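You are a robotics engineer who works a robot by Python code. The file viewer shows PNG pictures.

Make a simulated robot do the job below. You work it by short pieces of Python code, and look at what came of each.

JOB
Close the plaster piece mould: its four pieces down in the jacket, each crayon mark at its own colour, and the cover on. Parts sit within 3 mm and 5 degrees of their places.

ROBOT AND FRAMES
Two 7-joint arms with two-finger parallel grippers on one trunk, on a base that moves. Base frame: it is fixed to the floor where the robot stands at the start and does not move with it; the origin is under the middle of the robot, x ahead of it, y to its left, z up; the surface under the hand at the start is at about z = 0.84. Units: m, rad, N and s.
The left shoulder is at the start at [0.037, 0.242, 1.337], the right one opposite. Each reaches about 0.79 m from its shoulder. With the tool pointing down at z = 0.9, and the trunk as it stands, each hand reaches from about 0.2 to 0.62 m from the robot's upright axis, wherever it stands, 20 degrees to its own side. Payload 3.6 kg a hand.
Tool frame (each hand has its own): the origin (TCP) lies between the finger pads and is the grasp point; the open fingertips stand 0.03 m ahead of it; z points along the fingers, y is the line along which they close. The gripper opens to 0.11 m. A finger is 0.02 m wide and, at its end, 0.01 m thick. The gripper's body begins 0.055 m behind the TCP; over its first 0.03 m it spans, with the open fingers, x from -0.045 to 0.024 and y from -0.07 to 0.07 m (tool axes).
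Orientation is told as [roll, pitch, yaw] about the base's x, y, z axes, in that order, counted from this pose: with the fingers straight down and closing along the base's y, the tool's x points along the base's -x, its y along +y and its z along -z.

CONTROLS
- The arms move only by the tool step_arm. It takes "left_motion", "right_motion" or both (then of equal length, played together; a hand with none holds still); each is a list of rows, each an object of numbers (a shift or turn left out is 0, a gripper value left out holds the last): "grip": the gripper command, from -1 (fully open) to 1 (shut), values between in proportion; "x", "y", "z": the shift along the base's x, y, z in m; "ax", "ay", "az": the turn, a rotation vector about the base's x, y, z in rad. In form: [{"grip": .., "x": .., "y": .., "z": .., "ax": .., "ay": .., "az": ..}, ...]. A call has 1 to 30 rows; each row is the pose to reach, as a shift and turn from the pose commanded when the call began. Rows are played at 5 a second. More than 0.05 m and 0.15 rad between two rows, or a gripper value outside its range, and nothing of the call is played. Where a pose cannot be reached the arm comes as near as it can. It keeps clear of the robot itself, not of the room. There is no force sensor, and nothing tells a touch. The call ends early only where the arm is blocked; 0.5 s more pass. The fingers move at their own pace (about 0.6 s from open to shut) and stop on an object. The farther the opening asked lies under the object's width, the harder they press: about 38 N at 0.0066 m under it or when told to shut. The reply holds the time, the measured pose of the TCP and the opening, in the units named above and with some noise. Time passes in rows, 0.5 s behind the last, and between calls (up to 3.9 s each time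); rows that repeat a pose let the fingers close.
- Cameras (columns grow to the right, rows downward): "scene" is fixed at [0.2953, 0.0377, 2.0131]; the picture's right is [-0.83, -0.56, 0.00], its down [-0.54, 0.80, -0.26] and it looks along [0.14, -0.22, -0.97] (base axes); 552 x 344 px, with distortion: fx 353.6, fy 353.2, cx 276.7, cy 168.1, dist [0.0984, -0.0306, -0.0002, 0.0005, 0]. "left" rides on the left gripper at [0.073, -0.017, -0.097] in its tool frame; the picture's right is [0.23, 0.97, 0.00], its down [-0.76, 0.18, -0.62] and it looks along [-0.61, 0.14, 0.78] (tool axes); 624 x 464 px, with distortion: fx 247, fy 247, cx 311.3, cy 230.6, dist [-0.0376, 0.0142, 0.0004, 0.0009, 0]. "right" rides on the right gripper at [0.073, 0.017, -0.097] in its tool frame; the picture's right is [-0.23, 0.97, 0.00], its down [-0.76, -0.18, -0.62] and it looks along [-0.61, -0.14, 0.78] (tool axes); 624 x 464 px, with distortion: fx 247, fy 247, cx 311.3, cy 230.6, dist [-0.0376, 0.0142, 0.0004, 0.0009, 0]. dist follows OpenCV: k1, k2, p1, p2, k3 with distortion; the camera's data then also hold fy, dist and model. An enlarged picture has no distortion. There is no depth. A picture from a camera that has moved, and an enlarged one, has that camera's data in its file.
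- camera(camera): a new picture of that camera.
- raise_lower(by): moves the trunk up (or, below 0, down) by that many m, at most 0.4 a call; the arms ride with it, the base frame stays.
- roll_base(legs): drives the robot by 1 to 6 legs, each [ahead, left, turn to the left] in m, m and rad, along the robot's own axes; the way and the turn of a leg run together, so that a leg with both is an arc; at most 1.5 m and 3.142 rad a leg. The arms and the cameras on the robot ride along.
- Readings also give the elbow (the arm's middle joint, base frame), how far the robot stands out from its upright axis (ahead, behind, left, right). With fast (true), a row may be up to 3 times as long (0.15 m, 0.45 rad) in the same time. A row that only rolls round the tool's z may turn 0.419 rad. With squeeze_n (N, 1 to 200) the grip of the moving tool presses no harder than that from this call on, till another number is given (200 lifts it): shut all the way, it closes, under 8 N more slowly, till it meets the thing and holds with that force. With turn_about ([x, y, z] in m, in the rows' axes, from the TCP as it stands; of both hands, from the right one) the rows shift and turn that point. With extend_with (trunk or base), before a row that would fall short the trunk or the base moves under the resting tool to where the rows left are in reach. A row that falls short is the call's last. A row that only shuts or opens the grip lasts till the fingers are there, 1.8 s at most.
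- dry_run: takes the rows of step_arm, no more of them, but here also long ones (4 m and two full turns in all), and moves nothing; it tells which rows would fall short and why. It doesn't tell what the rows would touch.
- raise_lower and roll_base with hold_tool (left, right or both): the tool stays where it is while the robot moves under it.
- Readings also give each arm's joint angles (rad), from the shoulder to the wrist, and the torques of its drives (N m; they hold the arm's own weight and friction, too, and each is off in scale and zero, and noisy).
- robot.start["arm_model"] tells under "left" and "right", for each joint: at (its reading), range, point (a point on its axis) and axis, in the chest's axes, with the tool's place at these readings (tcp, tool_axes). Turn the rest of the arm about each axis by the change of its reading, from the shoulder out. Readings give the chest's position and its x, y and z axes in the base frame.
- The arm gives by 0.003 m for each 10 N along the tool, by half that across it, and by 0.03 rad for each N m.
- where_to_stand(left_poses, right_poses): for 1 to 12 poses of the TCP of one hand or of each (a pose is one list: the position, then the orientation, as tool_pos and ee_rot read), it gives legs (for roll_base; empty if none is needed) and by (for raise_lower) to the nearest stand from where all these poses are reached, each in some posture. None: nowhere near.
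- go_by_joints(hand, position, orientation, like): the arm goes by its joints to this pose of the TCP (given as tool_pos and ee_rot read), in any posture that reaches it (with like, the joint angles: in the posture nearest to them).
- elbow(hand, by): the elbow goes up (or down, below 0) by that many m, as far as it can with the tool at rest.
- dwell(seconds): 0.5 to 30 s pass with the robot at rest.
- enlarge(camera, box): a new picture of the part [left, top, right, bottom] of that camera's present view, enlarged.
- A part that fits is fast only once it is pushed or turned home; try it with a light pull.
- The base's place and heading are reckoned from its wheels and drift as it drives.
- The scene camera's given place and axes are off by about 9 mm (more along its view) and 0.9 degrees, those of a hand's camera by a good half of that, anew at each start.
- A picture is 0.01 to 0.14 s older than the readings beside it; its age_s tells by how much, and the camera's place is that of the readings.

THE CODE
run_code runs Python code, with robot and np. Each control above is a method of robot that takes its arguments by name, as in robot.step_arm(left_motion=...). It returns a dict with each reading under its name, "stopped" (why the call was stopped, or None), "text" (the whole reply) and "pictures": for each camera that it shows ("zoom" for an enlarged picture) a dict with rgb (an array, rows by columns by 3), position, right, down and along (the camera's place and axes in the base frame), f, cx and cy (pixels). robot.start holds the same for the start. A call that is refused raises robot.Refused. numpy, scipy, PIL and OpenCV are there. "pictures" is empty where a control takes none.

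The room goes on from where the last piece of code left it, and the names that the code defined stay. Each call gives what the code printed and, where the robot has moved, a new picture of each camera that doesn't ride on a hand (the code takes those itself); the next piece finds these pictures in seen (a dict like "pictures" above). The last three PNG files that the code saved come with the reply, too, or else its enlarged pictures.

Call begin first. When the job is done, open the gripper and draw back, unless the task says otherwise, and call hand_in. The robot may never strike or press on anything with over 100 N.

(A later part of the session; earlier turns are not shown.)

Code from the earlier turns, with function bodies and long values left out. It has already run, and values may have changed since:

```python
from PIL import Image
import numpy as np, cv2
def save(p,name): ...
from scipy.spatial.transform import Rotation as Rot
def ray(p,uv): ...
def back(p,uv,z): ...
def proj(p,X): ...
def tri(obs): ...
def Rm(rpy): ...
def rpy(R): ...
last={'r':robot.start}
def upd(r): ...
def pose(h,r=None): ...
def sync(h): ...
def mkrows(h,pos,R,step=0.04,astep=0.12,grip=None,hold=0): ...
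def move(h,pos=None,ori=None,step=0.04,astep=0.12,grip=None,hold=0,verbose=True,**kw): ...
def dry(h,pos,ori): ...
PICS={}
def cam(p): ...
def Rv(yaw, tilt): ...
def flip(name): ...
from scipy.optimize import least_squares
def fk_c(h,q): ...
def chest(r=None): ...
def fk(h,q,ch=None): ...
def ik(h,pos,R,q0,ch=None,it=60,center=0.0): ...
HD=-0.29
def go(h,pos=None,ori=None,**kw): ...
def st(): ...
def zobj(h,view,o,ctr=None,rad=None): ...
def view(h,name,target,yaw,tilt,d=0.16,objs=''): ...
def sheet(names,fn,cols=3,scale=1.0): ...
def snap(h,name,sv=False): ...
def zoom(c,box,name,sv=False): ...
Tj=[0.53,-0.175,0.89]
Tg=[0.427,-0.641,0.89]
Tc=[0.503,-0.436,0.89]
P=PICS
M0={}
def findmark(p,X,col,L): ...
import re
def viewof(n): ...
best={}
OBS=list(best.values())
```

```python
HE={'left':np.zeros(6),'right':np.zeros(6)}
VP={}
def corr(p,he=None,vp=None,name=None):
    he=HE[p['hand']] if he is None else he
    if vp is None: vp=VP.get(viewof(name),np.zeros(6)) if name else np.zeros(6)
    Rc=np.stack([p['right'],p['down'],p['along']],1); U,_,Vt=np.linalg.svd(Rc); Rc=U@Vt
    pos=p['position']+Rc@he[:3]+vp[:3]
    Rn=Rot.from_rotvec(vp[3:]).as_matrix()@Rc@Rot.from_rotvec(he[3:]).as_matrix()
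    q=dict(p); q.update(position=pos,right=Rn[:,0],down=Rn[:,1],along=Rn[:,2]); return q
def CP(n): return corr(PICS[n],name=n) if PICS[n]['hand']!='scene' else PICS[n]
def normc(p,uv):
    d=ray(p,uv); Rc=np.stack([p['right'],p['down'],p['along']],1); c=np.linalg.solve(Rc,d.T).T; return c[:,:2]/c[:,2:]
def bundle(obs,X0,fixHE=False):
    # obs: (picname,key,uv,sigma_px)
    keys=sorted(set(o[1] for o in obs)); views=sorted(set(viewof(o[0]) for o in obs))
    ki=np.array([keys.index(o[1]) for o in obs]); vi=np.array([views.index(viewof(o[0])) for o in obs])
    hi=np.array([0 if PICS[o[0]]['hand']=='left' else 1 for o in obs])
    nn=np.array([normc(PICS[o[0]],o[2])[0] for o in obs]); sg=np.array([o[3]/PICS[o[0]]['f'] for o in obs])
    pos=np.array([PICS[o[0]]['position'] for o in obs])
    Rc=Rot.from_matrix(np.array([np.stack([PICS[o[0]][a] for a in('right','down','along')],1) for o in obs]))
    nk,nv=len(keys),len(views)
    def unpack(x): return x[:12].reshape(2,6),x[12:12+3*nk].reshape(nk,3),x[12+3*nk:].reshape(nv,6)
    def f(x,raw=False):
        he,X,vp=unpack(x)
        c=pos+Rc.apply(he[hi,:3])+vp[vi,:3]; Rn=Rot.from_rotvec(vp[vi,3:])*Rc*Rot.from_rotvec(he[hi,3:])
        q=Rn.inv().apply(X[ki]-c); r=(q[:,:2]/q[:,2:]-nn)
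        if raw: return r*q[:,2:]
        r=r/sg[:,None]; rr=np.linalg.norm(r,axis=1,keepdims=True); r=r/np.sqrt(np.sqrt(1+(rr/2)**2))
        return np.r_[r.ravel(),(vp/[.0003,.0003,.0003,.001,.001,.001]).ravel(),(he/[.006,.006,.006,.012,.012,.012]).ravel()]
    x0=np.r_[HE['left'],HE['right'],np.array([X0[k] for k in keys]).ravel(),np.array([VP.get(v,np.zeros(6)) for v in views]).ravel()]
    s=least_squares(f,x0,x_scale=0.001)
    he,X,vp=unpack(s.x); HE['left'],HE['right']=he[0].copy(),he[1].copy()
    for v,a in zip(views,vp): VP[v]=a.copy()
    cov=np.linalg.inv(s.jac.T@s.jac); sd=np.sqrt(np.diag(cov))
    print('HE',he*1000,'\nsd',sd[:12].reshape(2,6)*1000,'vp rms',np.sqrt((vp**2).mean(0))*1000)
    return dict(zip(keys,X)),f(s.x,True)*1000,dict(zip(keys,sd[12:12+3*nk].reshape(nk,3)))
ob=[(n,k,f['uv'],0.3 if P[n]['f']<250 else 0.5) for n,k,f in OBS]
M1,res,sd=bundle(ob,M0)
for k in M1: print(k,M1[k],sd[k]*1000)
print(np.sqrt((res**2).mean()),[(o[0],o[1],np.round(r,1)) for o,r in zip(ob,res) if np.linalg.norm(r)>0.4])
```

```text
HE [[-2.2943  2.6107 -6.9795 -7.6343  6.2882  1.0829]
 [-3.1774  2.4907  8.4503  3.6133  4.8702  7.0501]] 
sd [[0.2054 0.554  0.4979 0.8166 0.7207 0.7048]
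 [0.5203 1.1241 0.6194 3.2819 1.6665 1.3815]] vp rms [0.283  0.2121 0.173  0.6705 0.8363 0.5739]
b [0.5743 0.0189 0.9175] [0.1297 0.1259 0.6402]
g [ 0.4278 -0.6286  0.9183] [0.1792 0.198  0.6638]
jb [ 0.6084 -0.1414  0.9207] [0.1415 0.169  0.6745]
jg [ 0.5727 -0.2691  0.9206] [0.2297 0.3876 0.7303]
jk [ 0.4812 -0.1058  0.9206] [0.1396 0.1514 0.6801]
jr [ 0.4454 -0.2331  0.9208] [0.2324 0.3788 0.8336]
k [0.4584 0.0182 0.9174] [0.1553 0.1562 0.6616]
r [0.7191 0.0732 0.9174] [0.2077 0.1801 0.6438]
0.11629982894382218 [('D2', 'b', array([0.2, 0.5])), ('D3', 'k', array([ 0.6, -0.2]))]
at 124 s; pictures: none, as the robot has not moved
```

```python
OBS=[]
for n in P:
    if n[0] not in 'ABCD': continue
    p=CP(n)
    for k,X in M1.items():
        f=findmark(p,X,k[-1],0.012 if len(k)==2 else 0.025)
        if f and abs(f['len'][0]-(0.0125 if len(k)==2 else 0.0308))<0.001: OBS.append((n,k,f))
best={}
for n,k,f in OBS:
    key=(viewof(n),k)
    if key not in best or f['s']>best[key][2]['s']: best[key]=(n,k,f)
OBS=list(best.values()); print(len(OBS))
ob=[(n,k,f['uv'],0.3 if P[n]['f']<250 else 0.5) for n,k,f in OBS]
M1,res,sd=bundle(ob,M1)
ANG={}
for k in M1:
    a=[]
    for n,kk,f in OBS:
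        if kk==k:
            x=back(CP(n),[f['uv'],f['dirpt']],M1[k][2]); d=x[1]-x[0]; a.append(np.degrees(np.arctan2(d[1],d[0]))%180)
    ANG[k]=np.median(a); print(k,M1[k],np.round(sd[k]*1000,2),np.round(np.median(a),2),np.round(np.std(a),2),np.mean([f['len'] for n,kk,f in OBS if kk==k],0))
def rect(p,ctr,ang,half=0.05,ppm=6000,z=None,grid=0.01):
    n=int(2*half*ppm); u=(np.arange(n)+0.5)/ppm-half
    U,V=np.meshgrid(u,-u); c,s=np.cos(ang),np.sin(ang)
    X=np.stack([ctr[0]+c*U-s*V,ctr[1]+s*U+c*V,np.full_like(U,ctr[2] if z is None else z)],-1)
    uv=proj(p,X.reshape(-1,3)).reshape(n,n,2).astype(np.float32)
    im=cv2.remap(p['rgb'].astype(np.uint8),uv[...,0],uv[...,1],cv2.INTER_CUBIC)
    if grid:
        for g in np.arange(-int(half/grid),int(half/grid)+1)*grid:
            for g2 in np.arange(-int(half/grid),int(half/grid)+1)*grid:
                cv2.circle(im,(int((g+half)*ppm),int((g2+half)*ppm)),3 if abs(g)+abs(g2)<1e-6 else 1,(255,0,255),-1)
    return im
ims=[rect(CP(n),M1[k],0,0.05,5000) for k,n in [('r','A7r'),('b','A0b'),('k','A11k'),('g','C0g')]]
Image.fromarray(np.vstack([np.hstack(ims[:2]),np.hstack(ims[2:])])).save('s.png')
```

```text
48
HE [[-1.7225  2.5927 -7.1922 -8.3505  4.8227 -0.005 ]
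 [-3.5318  3.1215  8.2329  5.0567  5.4383 10.2323]] 
sd [[0.4029 0.7355 0.6957 1.4205 1.1188 1.0953]
 [0.5915 1.0732 0.7564 2.8082 1.8615 1.789 ]] vp rms [0.1997 0.1857 0.1239 0.646  0.5708 0.3879]
b [0.5752 0.0186 0.9176] [0.33 0.4  0.97] 18.16 0.57 [0.0317 0.0062]
g [ 0.4276 -0.6286  0.9184] [0.2  0.22 0.79] 151.22 0.29 [0.0317 0.006 ]
jb [ 0.6085 -0.1414  0.9208] [0.17 0.19 0.88] 29.33 0.57 [0.013  0.0061]
jg [ 0.5728 -0.269   0.9207] [0.23 0.29 0.95] 119.14 0.69 [0.0131 0.0061]
jk [ 0.4813 -0.1057  0.9208] [0.16 0.16 0.88] 119.33 0.17 [0.013 0.006]
jr [ 0.4455 -0.233   0.9211] [0.24 0.38 1.01] 28.97 0.25 [0.013 0.006]
k [0.459  0.0206 0.9161] [0.36 1.4  1.56] 37.16 0.01 [0.0317 0.006 ]
r [0.7203 0.0728 0.9164] [0.51 0.37 0.91] 44.5 0.27 [0.0315 0.0061]
at 124 s; pictures: s.png
```

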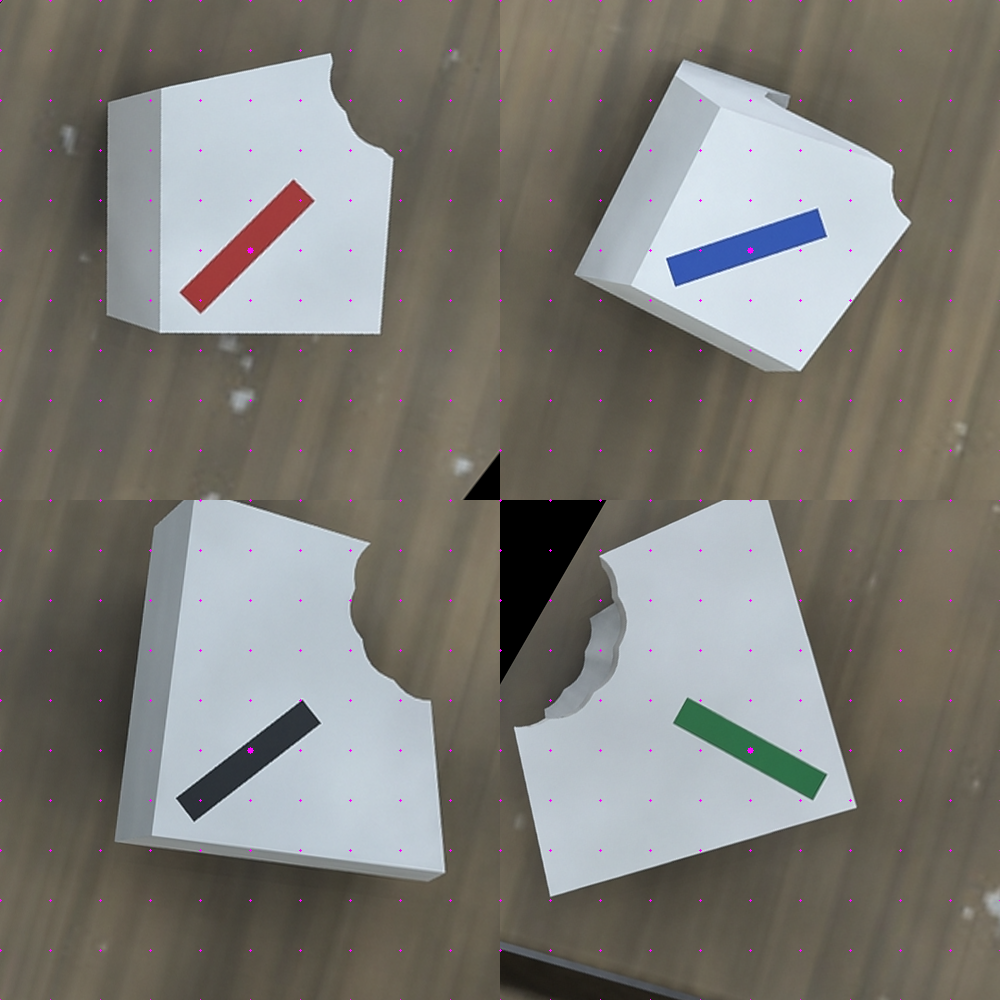

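```python
M1['k']=np.array([0.4584,0.0182,0.9174])
OBS=[]
for n in P:
    if n[0] not in 'ABCD': continue
    p=CP(n)
    for k,X in M1.items():
        f=findmark(p,X,k[-1],0.012 if len(k)==2 else 0.025)
        if f and abs(f['len'][0]-(0.013 if len(k)==2 else 0.032))<0.001: OBS.append((n,k,f))
best={}
for n,k,f in OBS:
    key=(viewof(n),k)
    if key not in best or f['s']>best[key][2]['s']: best[key]=(n,k,f)
OBS=list(best.values()); print(len(OBS))
ob=[(n,k,f['uv'],0.3 if P[n]['f']<250 else 0.5) for n,k,f in OBS]
M1,res,sd=bundle(ob,M1)
for k in M1:
    a=[]
    for n,kk,f in OBS:
        if kk==k:
            x=back(CP(n),[f['uv'],f['dirpt']],M1[k][2]); d=x[1]-x[0]; a.append(np.degrees(np.arctan2(d[1],d[0]))%180)
    ANG[k]=np.median(a); print(k,M1[k],np.round(sd[k]*1000,2),np.round(np.median(a),2),np.round(np.std(a),2),np.mean([f['len'] for n,kk,f in OBS if kk==k],0))
sheet(['A0b','A2b','A3b','A4b','A5b','A7b'],'s.png',3)
```

```text
73
HE [[-2.1925  2.5766 -6.8943 -7.4977  5.9125  0.9415]
 [-3.4122  1.7725  8.4234  1.5736  5.6673  6.6456]] 
sd [[0.2165 0.5535 0.4975 0.8022 0.7369 0.7127]
 [0.3548 0.737  0.5497 1.9971 1.0968 0.9634]] vp rms [0.2902 0.2109 0.1822 0.6836 0.8585 0.5509]
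b [0.5743 0.0189 0.9174] [0.13 0.13 0.64] 18.26 0.37 [0.0319 0.0061]
g [ 0.4278 -0.6286  0.918 ] [0.18 0.2  0.61] 151.36 0.12 [0.0319 0.006 ]
jb [ 0.6084 -0.1413  0.9206] [0.14 0.16 0.67] 29.34 0.57 [0.013  0.0061]
jg [ 0.5727 -0.2688  0.9205] [0.21 0.27 0.71] 119.26 0.77 [0.0131 0.0061]
jk [ 0.4811 -0.1058  0.9205] [0.14 0.14 0.67] 119.32 0.13 [0.013 0.006]
jr [ 0.4454 -0.2331  0.9208] [0.21 0.36 0.81] 29.11 0.19 [0.013  0.0061]
k [0.4584 0.0182 0.9174] [0.15 0.15 0.66] 37.64 0.09 [0.032 0.006]
r [0.7191 0.0731 0.9173] [0.2  0.18 0.64] 44.64 0.14 [0.0321 0.006 ]
at 124 s; pictures: s.png
```

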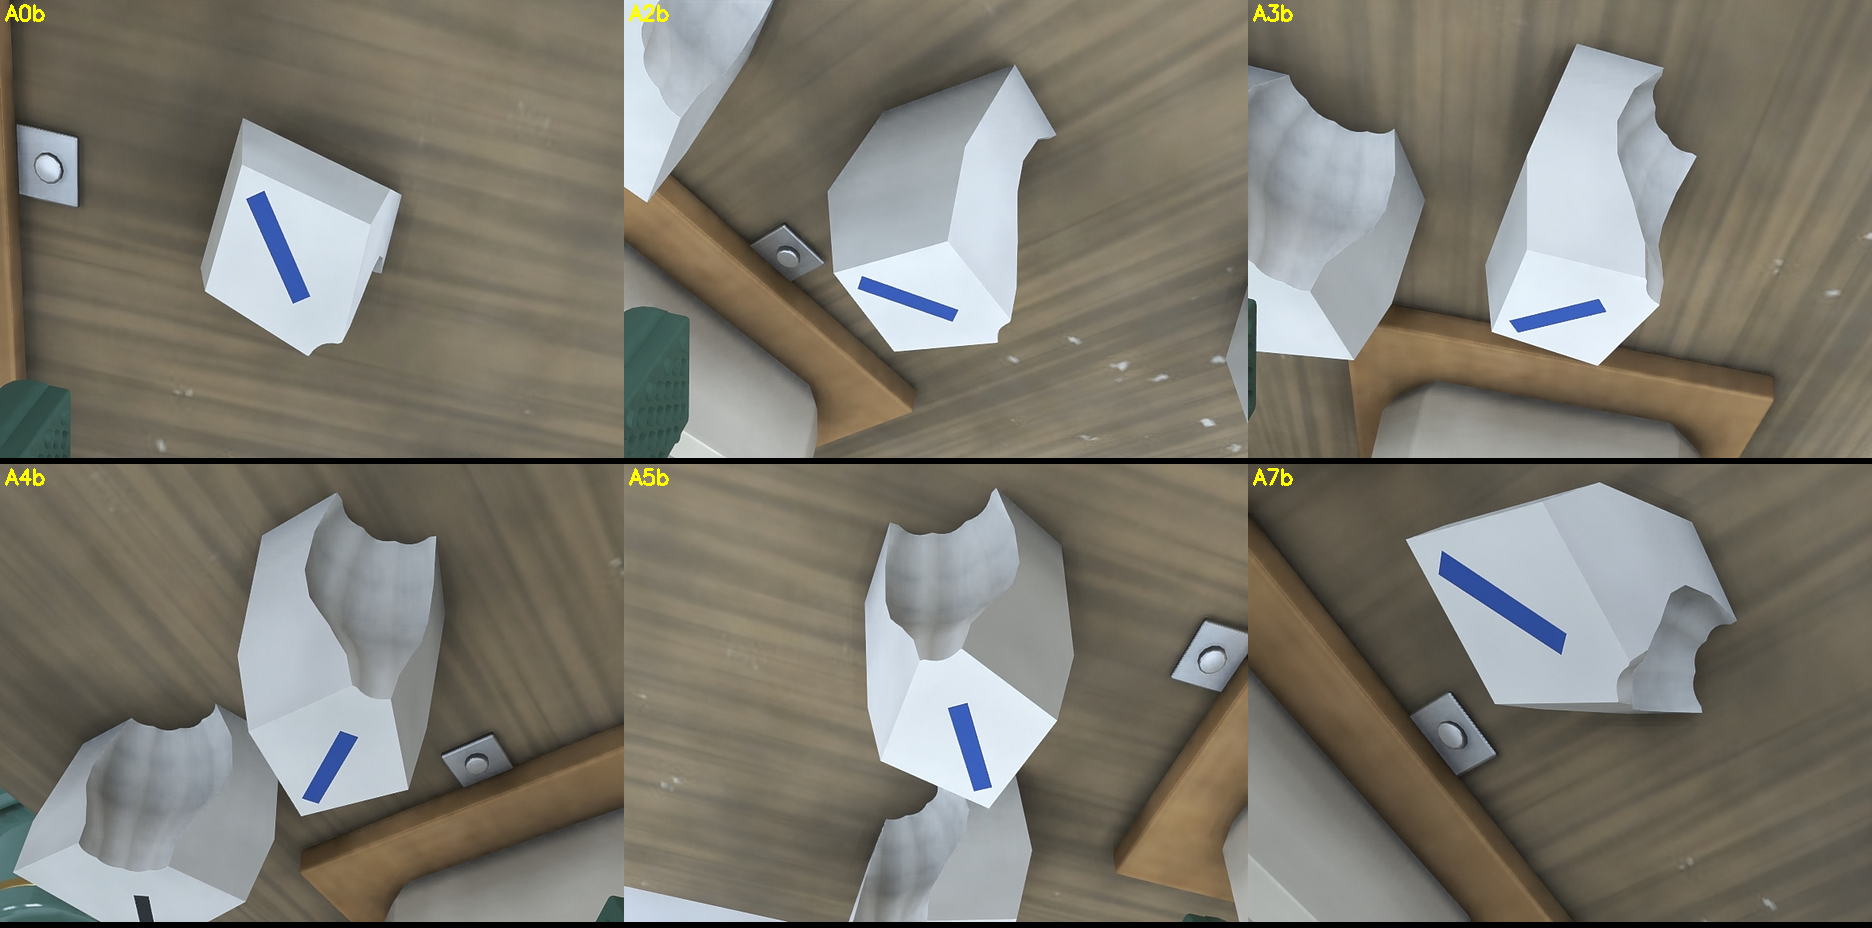

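```python
V={}
V['b']={'A0b':dict(Ct=(242,165),Cm=(243,119),Lt=(371,224),Lm=(401,194),Rt=(205,291),Rm=(201,268),Li=(342,342),Ri=(309,356)),
'A2b':dict(Ct=(210,272),Cm=(204,191),Cb=(260,112),Lt=(324,241),Lm=(341,147),Lb=(391,65),Lib=(432,134),Li=(386,321),Ri=(374,342),Rt=(270,351)),
'A3b':dict(Ct=(244,331),Cm=(237,265),Lt=(279,250),Lm=(279,158),Lb=(329,44),Lib=(415,68),Rib=(448,156),Li=(398,279),Ri=(412,303),Rt=(350,365)),
'A4b':dict(Ct=(301,352),Lt=(248,266),Lm=(238,192),Lb=(262,72),Lib=(338,28),Rib=(436,72),Rt=(408,325),Rm=(427,262),Li=(352,221),Ri=(390,235),Rb=(444,148)),
'A5b':dict(Ct=(365,344),Lt=(257,297),Rt=(433,256),Rm=(449,192),Rb=(438,82),Rib=(372,24),Lib=(266,58),Lb=(241,140),Lm=(244,246),Li=(296,196),Ri=(338,185)),
'A7b':dict(Ct=(158,76),Lt=(296,37),Lm=(352,18),Lb=(445,58),Lib=(489,157),Rib=(454,248),Rt=(247,239),Ri=(371,238),Li=(383,198))}
DIAG={'b':18.26,'r':44.64,'k':37.64,'g':151.36}
def Rz(a): return Rot.from_euler('z',a).as_matrix()
VX={}
def solvev(k):
    out={}
    names=sorted(set(v for d in V[k].values() for v in d))
    Rk=Rz(np.radians(DIAG[k]-45))
    for v in names:
        obs=[(CP(n),np.array(d[v])) for n,d in V[k].items() if v in d]
        if len(obs)<2: continue
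        X,res=tri(obs); out[v]=X
        print(v,X,np.round(Rk.T@(X-M1[k])*1000,1),len(obs),np.abs(res).max())
    VX[k]=out
solvev('b')
sheet(['A0r','A2r','A3r','A6r','A7r','A8r'],'s.png',3)
```

```text
Cm [0.5438 0.009  0.8856] [-22.7 -22.5 -31.8] 3 0.8
Ct [0.5513 0.0113 0.9172] [-17.1 -17.1  -0.2] 6 1.0
Lb [0.5772 0.0573 0.84  ] [-14.7  35.6 -77.4] 5 2.1
Li [0.6036 0.0353 0.9175] [18.8 27.8  0.1] 6 1.6
Lib [0.6044 0.0477 0.8393] [ 14.   39.3 -78.1] 5 1.4
Lm [0.5667 0.0542 0.8872] [-22.7  28.1 -30.2] 6 8.1
Lt [0.5692 0.047  0.9172] [-17.1  22.9  -0.2] 6 2.0
Rb [ 0.5964 -0.0102  0.8378] [ 32.9 -16.1 -79.6] 2 0.3
Ri [0.6073 0.0241 0.9173] [27.2 19.5 -0.2] 6 2.0
Rib [0.615  0.0139 0.8397] [ 38.7  13.9 -77.7] 4 0.9
Rm [ 0.5864 -0.0124  0.8857] [ 25.  -22.5 -31.8] 3 1.3
Rt [ 0.5851 -0.0057  0.9172] [ 20.8 -17.2  -0.2] 6 0.7
at 124 s; pictures: s.png
```

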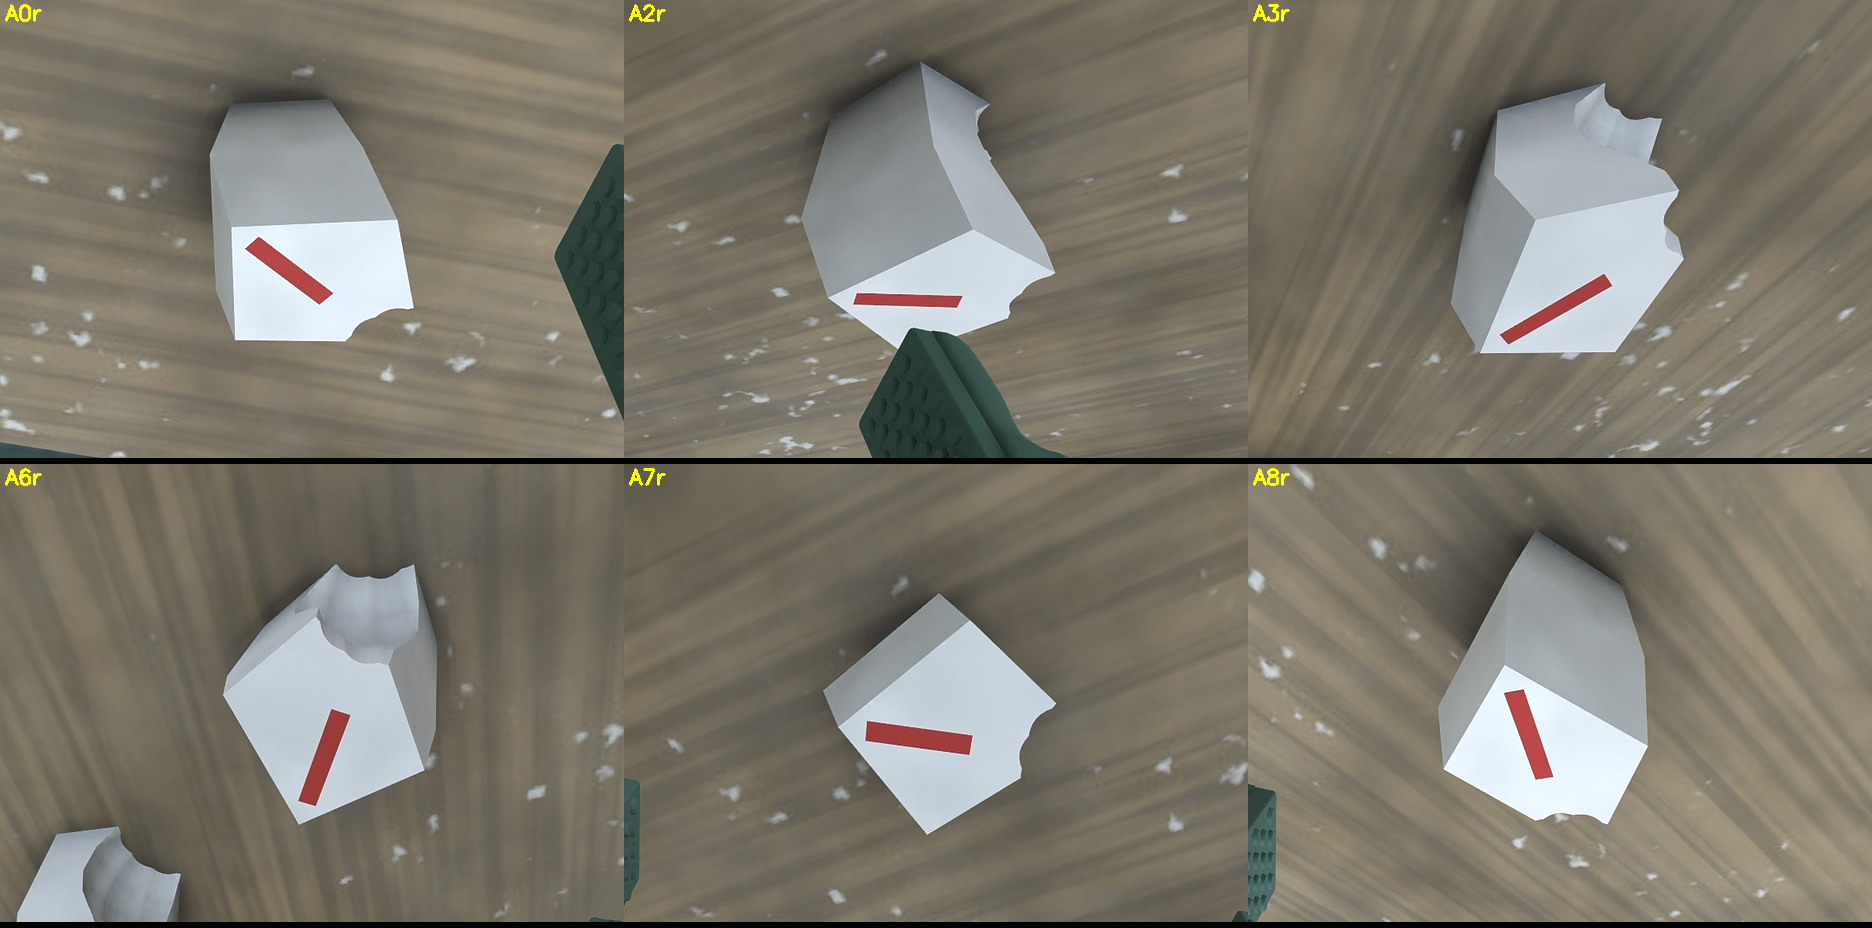

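```python
V['r']={'A0r':dict(Ct=(232,227),Cm=(210,154),Cb=(231,104),Lb=(330,99),Lm=(362,147),Lt=(397,220),Li=(413,308),Ri=(346,341),Rt=(235,340),Rm=(217,290)),
'A2r':dict(Ct=(205,298),Cm=(178,219),Cb=(206,122),Lb=(297,62),Lm=(310,146),Lt=(349,229),Li=(430,272),Ri=(385,318),Lib=(365,104)),
'A3r':dict(Ct=(233,352),Cm=(203,303),Lt=(288,219),Lm=(247,176),Lb=(250,110),Lib=(357,83),Rib=(414,119),Li=(430,191),Ri=(436,259),Rt=(367,352)),
'A6r':dict(Ct=(300,360),Lt=(223,231),Lm=(228,211),Lb=(264,164),Lib=(336,100),Rib=(414,100),Rb=(437,182),Rm=(435,266),Rt=(424,306),Ri=(388,199),Li=(315,152)),
'A7r':dict(Ct=(215,263),Cm=(199,227),Lm=(315,129),Lt=(346,156),Li=(432,239),Ri=(397,314),Rt=(303,370)),
'A8r':dict(Ct=(257,201),Cb=(288,66),Lb=(373,121),Lm=(396,192),Lt=(399,282),Li=(360,360),Ri=(288,356),Rt=(196,305),Rm=(190,244))}
solvev('r')
print(back(CP('A6r'),[437,182],0.8395), Rz(np.radians(DIAG['r']-45)).T@(back(CP('A6r'),[437,182],0.8395)[0]-M1['r']))
sheet(['A2k','A3k','A4k','A5k','A11k','B5k'],'s.png',3)
sheet(['C0g','C1g','C2g','C3g','C4g','C5g'],'s2.png',3)
```

```text
Cb [0.7028 0.0583 0.8426] [-16.3 -14.9 -74.6] 3 0.9
Cm [0.6963 0.0507 0.8854] [-22.7 -22.6 -31.8] 4 0.9
Ct [0.7021 0.0562 0.9172] [-16.9 -17.   -0. ] 6 0.8
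Lb [0.7043 0.0925 0.8399] [-15.   19.3 -77.4] 5 1.9
Li [0.7357 0.1116 0.9174] [16.3 38.6  0.1] 6 1.2
Lib [0.7365 0.0988 0.8393] [ 17.3  25.8 -78. ] 3 0.4
Lm [0.6967 0.0982 0.8852] [-22.6  25.  -32. ] 6 1.2
Lt [0.7022 0.1047 0.9173] [-17.1  31.5   0. ] 6 0.9
Ri [0.7484 0.0909 0.9173] [29.1 18.   0. ] 6 1.1
Rib [0.7605 0.0865 0.8395] [ 41.3  13.7 -77.8] 2 0.1
Rm [0.7501 0.0504 0.8857] [ 31.1 -22.5 -31.5] 3 0.6
Rt [0.7455 0.0559 0.9174] [ 26.5 -17.1   0.2] 5 0.5
[[0.7579 0.0569 0.8395]] [ 0.0389 -0.016  -0.0778]
at 124 s; pictures: s.png, s2.png
```

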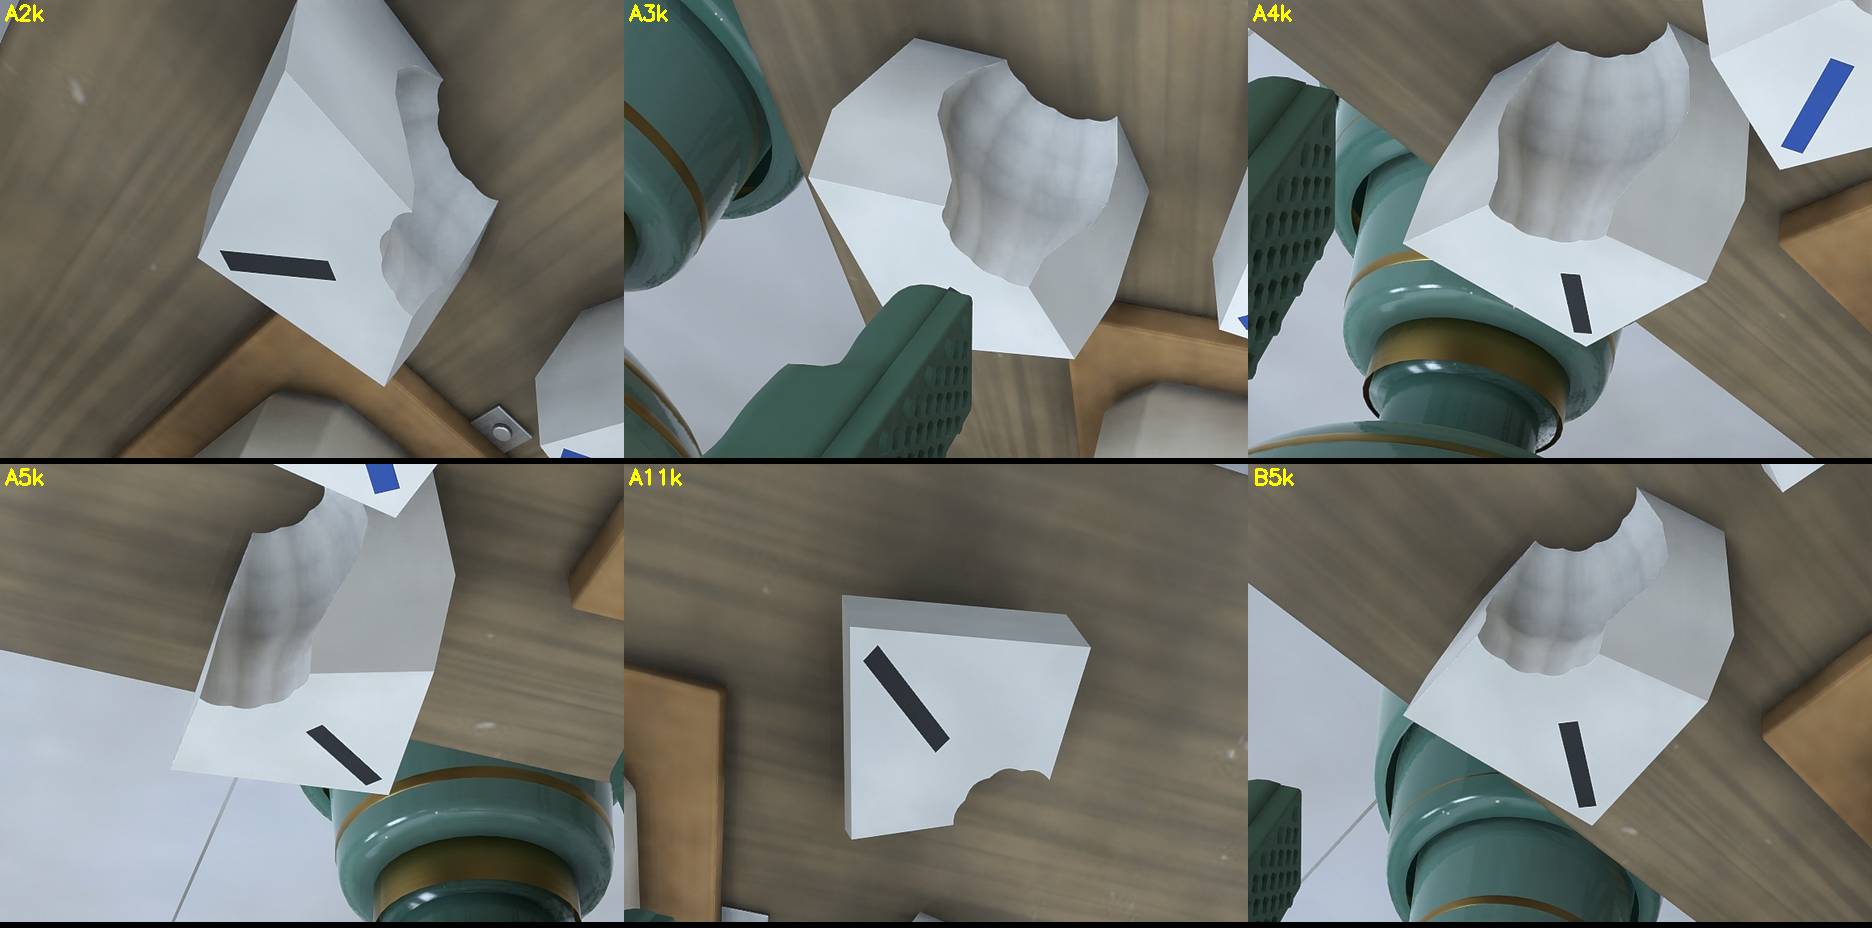

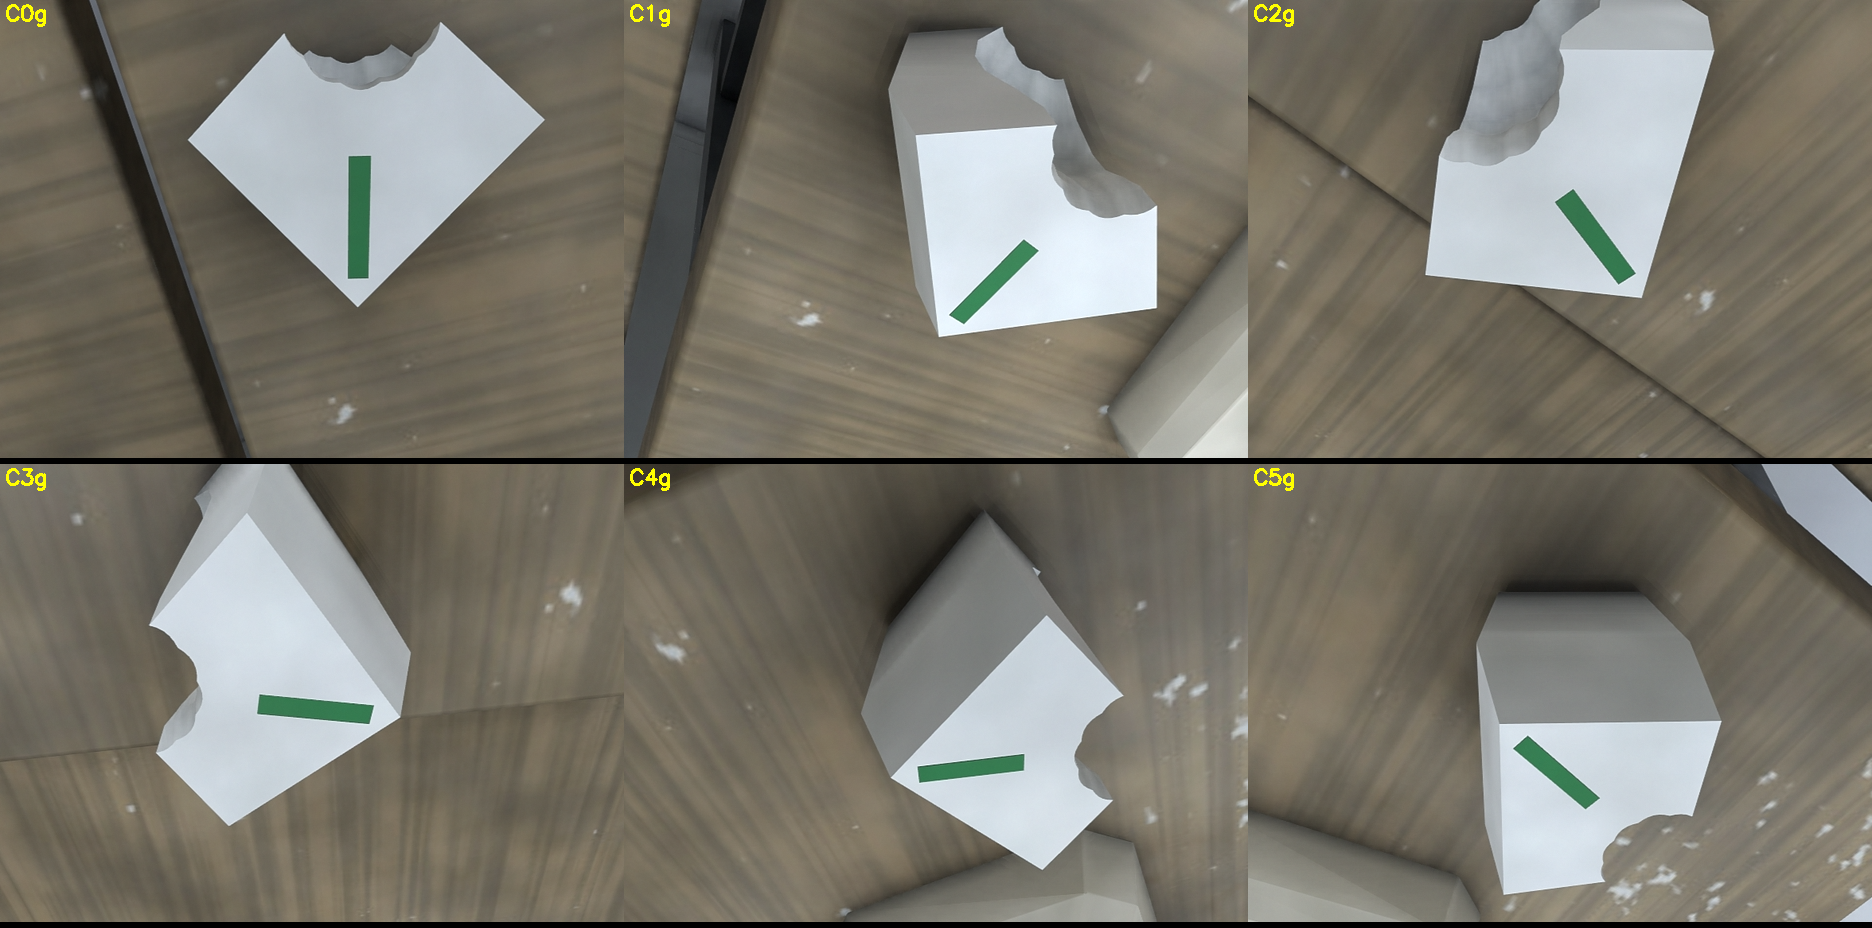

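```python
V['k']={'A2k':dict(Ct=(198,258),Lt=(287,71),Li=(411,212),Ri=(412,316),Rt=(385,386),Lib=(443,78),Rib=(498,201),Cm=(213,191)),
'A3k':dict(Lt=(184,178),Lm=(209,109),Lb=(291,39),Lib=(383,59),Rib=(493,117),Rb=(525,190),Rt=(450,358),Ri=(405,286),Li=(321,205)),
'A4k':dict(Ct=(338,346),Lt=(156,243),Lb=(246,76),Lib=(310,42),Rib=(420,23),Rm=(497,198),Rt=(459,281),Ri=(360,236),Li=(242,206)),
'A5k':dict(Ct=(389,330),Lt=(172,305),Li=(199,231),Ri=(309,209),Rt=(434,207),Rm=(455,112),Lib=(252,69)),
'A11k':dict(Ct=(226,163),Cm=(218,131),Lm=(442,150),Lt=(467,183),Li=(426,316),Ri=(330,361),Rt=(228,375),Rm=(221,364)),
'B5k':dict(Ct=(344,361),Lt=(156,251),Li=(230,173),Ri=(352,190),Rt=(459,237),Rm=(486,171),Rb=(476,67),Rib=(389,23),Lib=(287,77))}
V['g']={'C0g':dict(Ct=(358,306),Lt=(188,140),Li=(284,34),Ri=(441,22),Rt=(545,120)),
'C1g':dict(Ct=(315,336),Lt=(292,135),Li=(432,125),Ri=(533,206),Rt=(533,307),Lm=(264,91),Lb=(287,33),Lib=(379,27),Rib=(439,78),Cm=(292,286)),
'C2g':dict(Ct=(394,297),Lt=(178,275),Li=(191,156),Ri=(312,49),Rt=(466,50),Rm=(460,17),Lib=(235,41)),
'C3g':dict(Ct=(400,253),Rt=(247,50),Ri=(149,161),Li=(156,288),Lt=(229,361),Cm=(411,188),Rib=(195,34)),
'C4g':dict(Ct=(267,314),Cm=(237,250),Lt=(422,151),Li=(499,231),Ri=(488,336),Rt=(418,405),Lb=(361,47)),
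'C5g':dict(Ct=(252,259),Cm=(229,181),Cb=(249,130),Lb=(393,130),Lm=(442,178),Lt=(473,256),Li=(445,352),Ri=(357,418),Rt=(256,430),Rm=(237,358))}
solvev('k');print();solvev('g')
sheet(['B0j','B1j','B2j','B3j','B4j','A11j'],'s.png',3)
```

```text
Cm [ 0.4333 -0.0014  0.8851] [-22.4 -22.7 -32.3] 2 0.2
Ct [0.4394 0.0033 0.9173] [-16.9 -17.2  -0.1] 5 0.8
Lb [0.4488 0.0587 0.8398] [-14.7  38.9 -77.6] 2 0.4
Li [0.4828 0.0613 0.9171] [18.7 45.8 -0.3] 6 2.5
Lib [0.4765 0.0505 0.8397] [ 13.8  34.4 -77.7] 5 1.8
Lm [0.4421 0.0689 0.8854] [-22.7  48.1 -32. ] 2 0.5
Lt [0.4481 0.072  0.9172] [-17.1  52.   -0.2] 6 2.5
Rb [ 0.5098 -0.0032  0.8392] [ 53.7 -14.7 -78.2] 2 0.2
Ri [0.4949 0.0299 0.9172] [34.7 16.3 -0.2] 6 2.8
Rib [0.5074 0.0284 0.8399] [ 47.2  16.4 -77.5] 4 1.1
Rm [ 0.503  -0.0105  0.885 ] [ 47.9 -22.8 -32.4] 4 1.5
Rt [ 0.4976 -0.004   0.9171] [ 41.7 -17.   -0.2] 6 1.1

Cm [ 0.4558 -0.6439  0.8863] [-22.5 -22.6 -31.7] 4 1.5
Ct [ 0.449  -0.6402  0.918 ] [-17.1 -17.1  -0.1] 6 1.3
Lb [ 0.3988 -0.6518  0.8407] [-14.1  34.3 -77.3] 3 0.2
Li [ 0.3806 -0.6244  0.918 ] [17.3 44.1 -0. ] 6 0.8
Lib [ 0.3932 -0.6239  0.8403] [ 14.3  31.9 -77.7] 2 0.6
Lm [ 0.3941 -0.6623  0.8868] [-22.8  41.8 -31.2] 2 0.1
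Lt [ 0.3881 -0.6581  0.9179] [-17.1  46.3  -0.1] 6 0.7
Ri [ 0.3977 -0.5901  0.9181] [45.4 18.1  0.1] 6 1.0
Rib [ 0.4051 -0.6004  0.8397] [ 33.5  13.8 -78.3] 2 1.1
Rm [ 0.437  -0.5784  0.8853] [ 45.6 -23.  -32.7] 2 2.0
Rt [ 0.4301 -0.5756  0.9179] [ 50.3 -17.2  -0.1] 6 2.0
at 124 s; pictures: s.png
```

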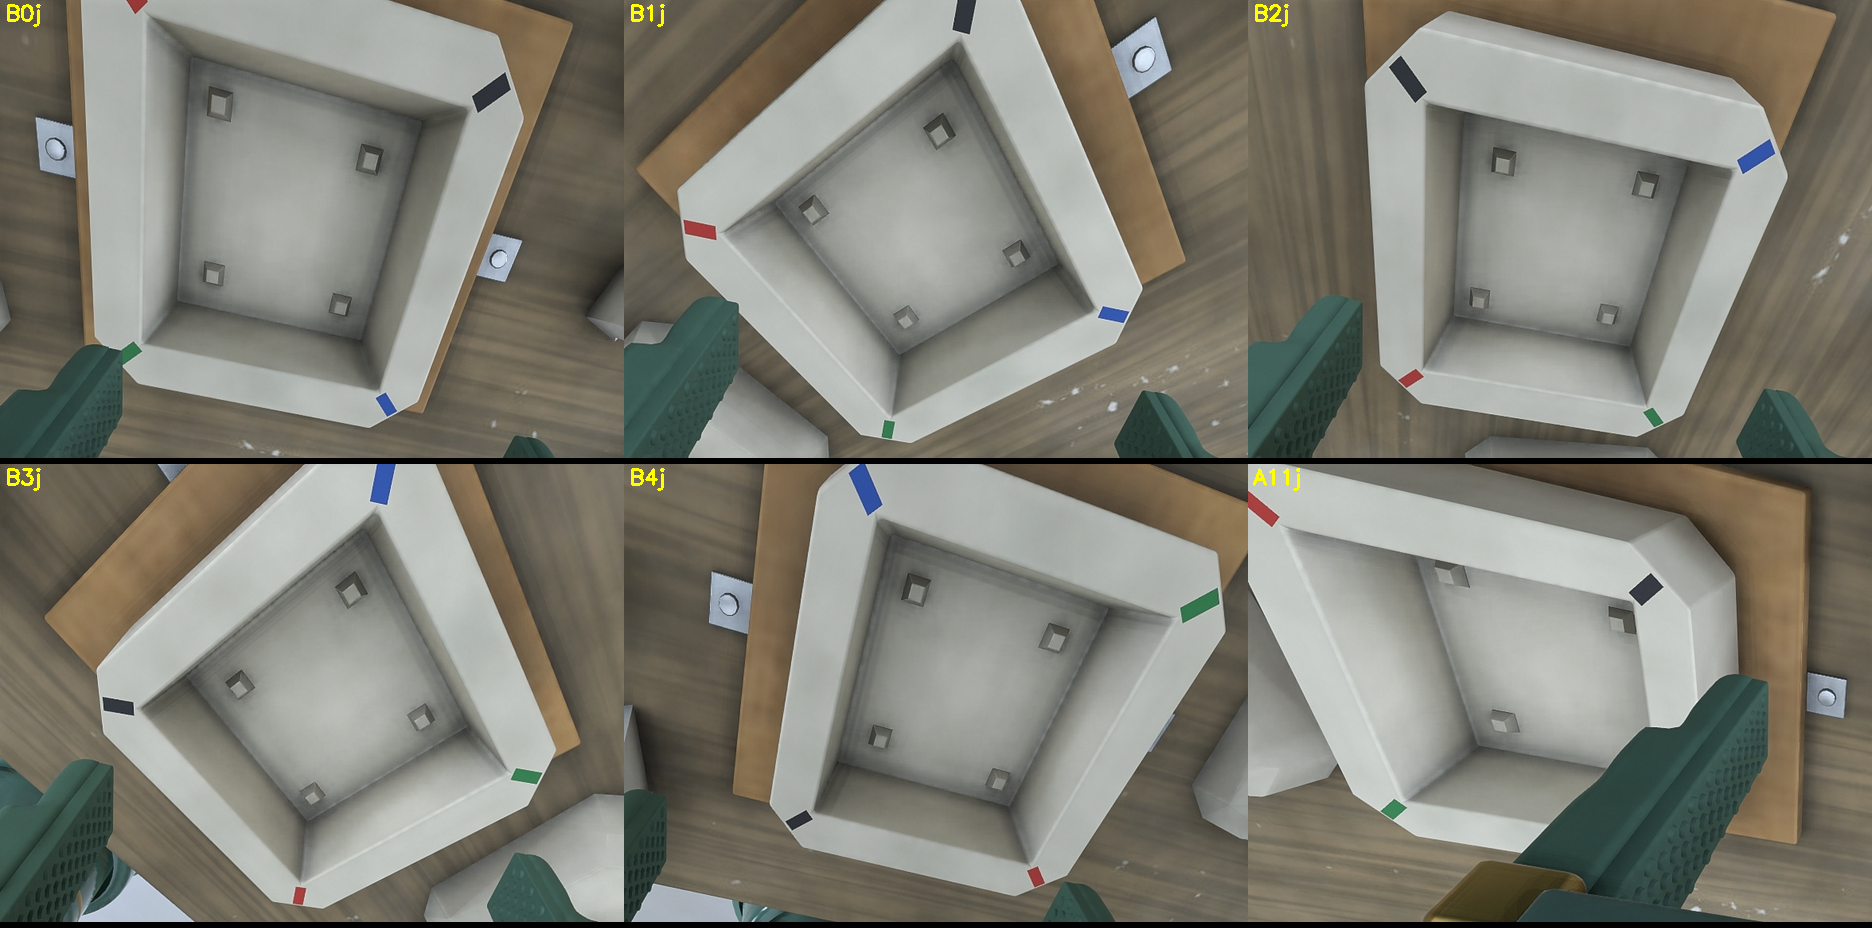

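```python
V['j']={'B0j':dict(tr=(147,17),tk=(468,108),tb=(379,389),tg=(143,344),fr=(191,57),fk=(421,121),fb=(362,339),fg=(179,300),pr=(218,104),pk=(370,160),pb=(341,306),pg=(213,275)),
'B1j':dict(tr=(99,233),tk=(337,41),tb=(469,311),tg=(268,415),fr=(152,203),fk=(331,58),fb=(433,266),fg=(276,354),pr=(188,210),pk=(316,131),pb=(393,254),pg=(282,319)),
'B2j':dict(tk=(180,103),tb=(483,171),tg=(399,404),tr=(176,369),fr=(207,315),fg=(383,346),pk=(255,162),pb=(397,186),pg=(359,316),pr=(230,300)),
'B3j':dict(tk=(141,246),tb=(378,50),tg=(507,308),tr=(302,416),fg=(467,263),fr=(307,355),pk=(239,221),pb=(351,126),pg=(422,255),pr=(312,332)),
'B4j':dict(tb=(256,55),tg=(551,155),tr=(406,400),tk=(192,346),fk=(213,298),fr=(386,341),fg=(483,143),pb=(292,126),pg=(432,175),pr=(375,318),pk=(256,275))}
M1['j']=np.mean([M1[k] for k in('jr','jk','jb','jg')],0)
d=(M1['jb']-M1['jk'])+(M1['jg']-M1['jr']); e=(M1['jk']-M1['jr'])+(M1['jb']-M1['jg'])
JA=(np.degrees(np.arctan2(d[1],d[0]))+np.degrees(np.arctan2(e[1],e[0]))-90)/2
DIAG['j']=JA+45; print(M1['j'],JA)
solvev('j')
sheet(['C0c','C6c','C7c','C8c','D0c','B4c'],'s.png',3)
```

```text
[ 0.5269 -0.1873  0.9206] -15.659316386034686
fb [ 0.5871 -0.1513  0.8841] [ 48.3  50.9 -36.5] 2 1.0
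fg [ 0.5629 -0.2502  0.8763] [ 51.6 -50.8 -44.3] 5 1.4
fk [ 0.4914 -0.1234  0.8757] [-51.4  51.9 -44.9] 3 2.5
fr [ 0.464  -0.2231  0.8749] [-50.9 -51.5 -45.7] 5 1.2
pb [ 0.5707 -0.1626  0.8763] [ 35.5  35.6 -44.3] 5 1.1
pg [ 0.5506 -0.2293  0.8771] [ 34.2 -34.1 -43.5] 5 1.0
pk [ 0.5045 -0.1469  0.8765] [-32.5  32.8 -44.1] 5 1.0
pr [ 0.4795 -0.214   0.8772] [-38.4 -38.5 -43.5] 5 1.4
tb [ 0.6001 -0.1463  0.9201] [59.4 59.2 -0.5] 5 1.9
tg [ 0.5687 -0.2603  0.9202] [ 59.9 -59.1  -0.4] 5 2.8
tk [ 0.4859 -0.114   0.9192] [-59.3  59.5  -1.4] 5 2.8
tr [ 0.4536 -0.2287  0.9189] [-59.4 -59.7  -1.7] 5 1.7
at 124 s; pictures: s.png
```

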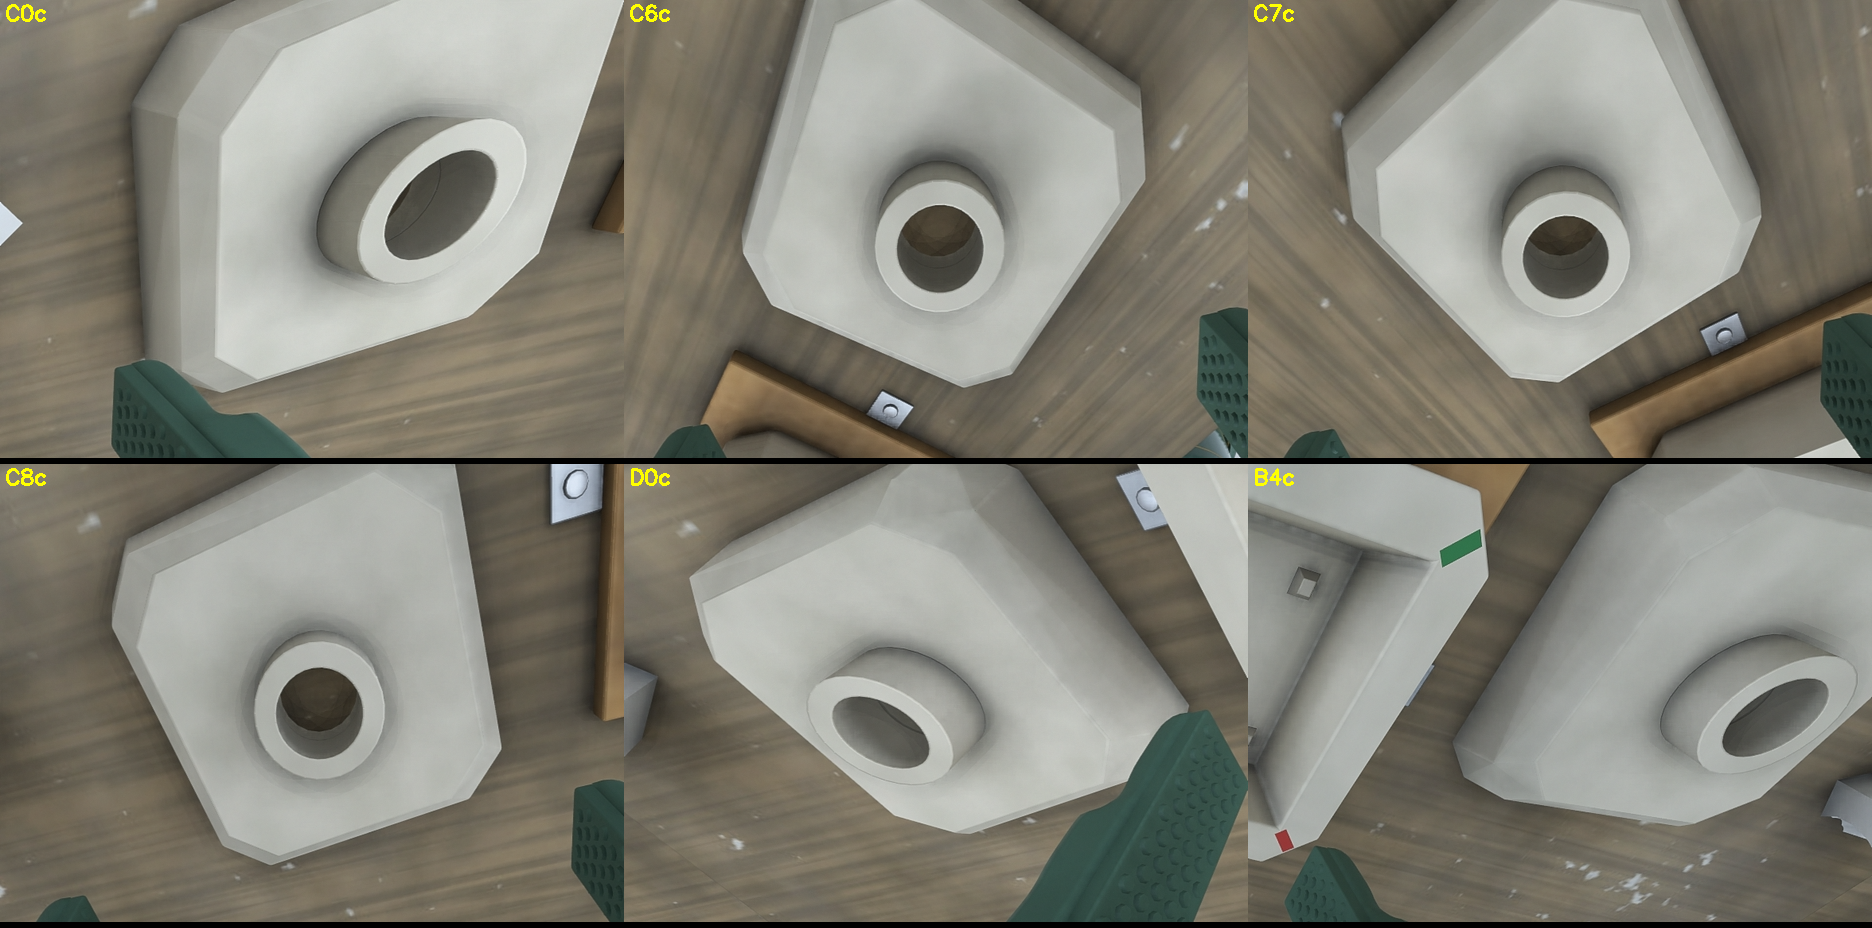

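```python
def gcmd(w): return float(np.clip(1-2*w/0.11,-1,1))
def toolcam(n):
    p=CP(n); h=p['hand']; pos=np.array(p['read'][h+'_tool_pos']); R=Rm(p['read'][h+'_ee_rot'])
    # nominal mount is exact in the tool frame, so use it rather than the rounded readings
    s=-1 if h=='left' else 1
    q=dict(p); 
    for a in('right','down','along'): q[a]=R.T@p[a]
    q['position']=R.T@(p['position']-pos); return q
move('left',grip=gcmd(0.05),hold=3)
snap('left','F1'); zoom('left',[200,120,420,290],'F1z')
q=toolcam('F1z'); w=last['r']['left_width']; print(q['position'],w)
im=q['rgb'].copy().astype(np.uint8)
for s in(-1,1):
    pts=proj(q,[[x,s*w/2,z] for x,z in[(-.01,0),(.01,0),(.01,.03),(-.01,.03)]])
    cv2.polylines(im,[np.round(pts*16).astype(np.int32)],True,(255,255,0),1,cv2.LINE_AA,4)
Image.fromarray(cv2.resize(im,None,fx=2,fy=2,interpolation=cv2.INTER_CUBIC)).save('s.png')
```

```text
left at [0.6187 0.1995 1.0977] [ 0.001 -0.001 -1.292] w 0.0498 err [-1.3 -0.5 -2.3] [-0.001 -0.001 -0.002]
[ 0.0742 -0.0182 -0.1033] 0.0498
at 126 s; pictures: scene, s.png
```

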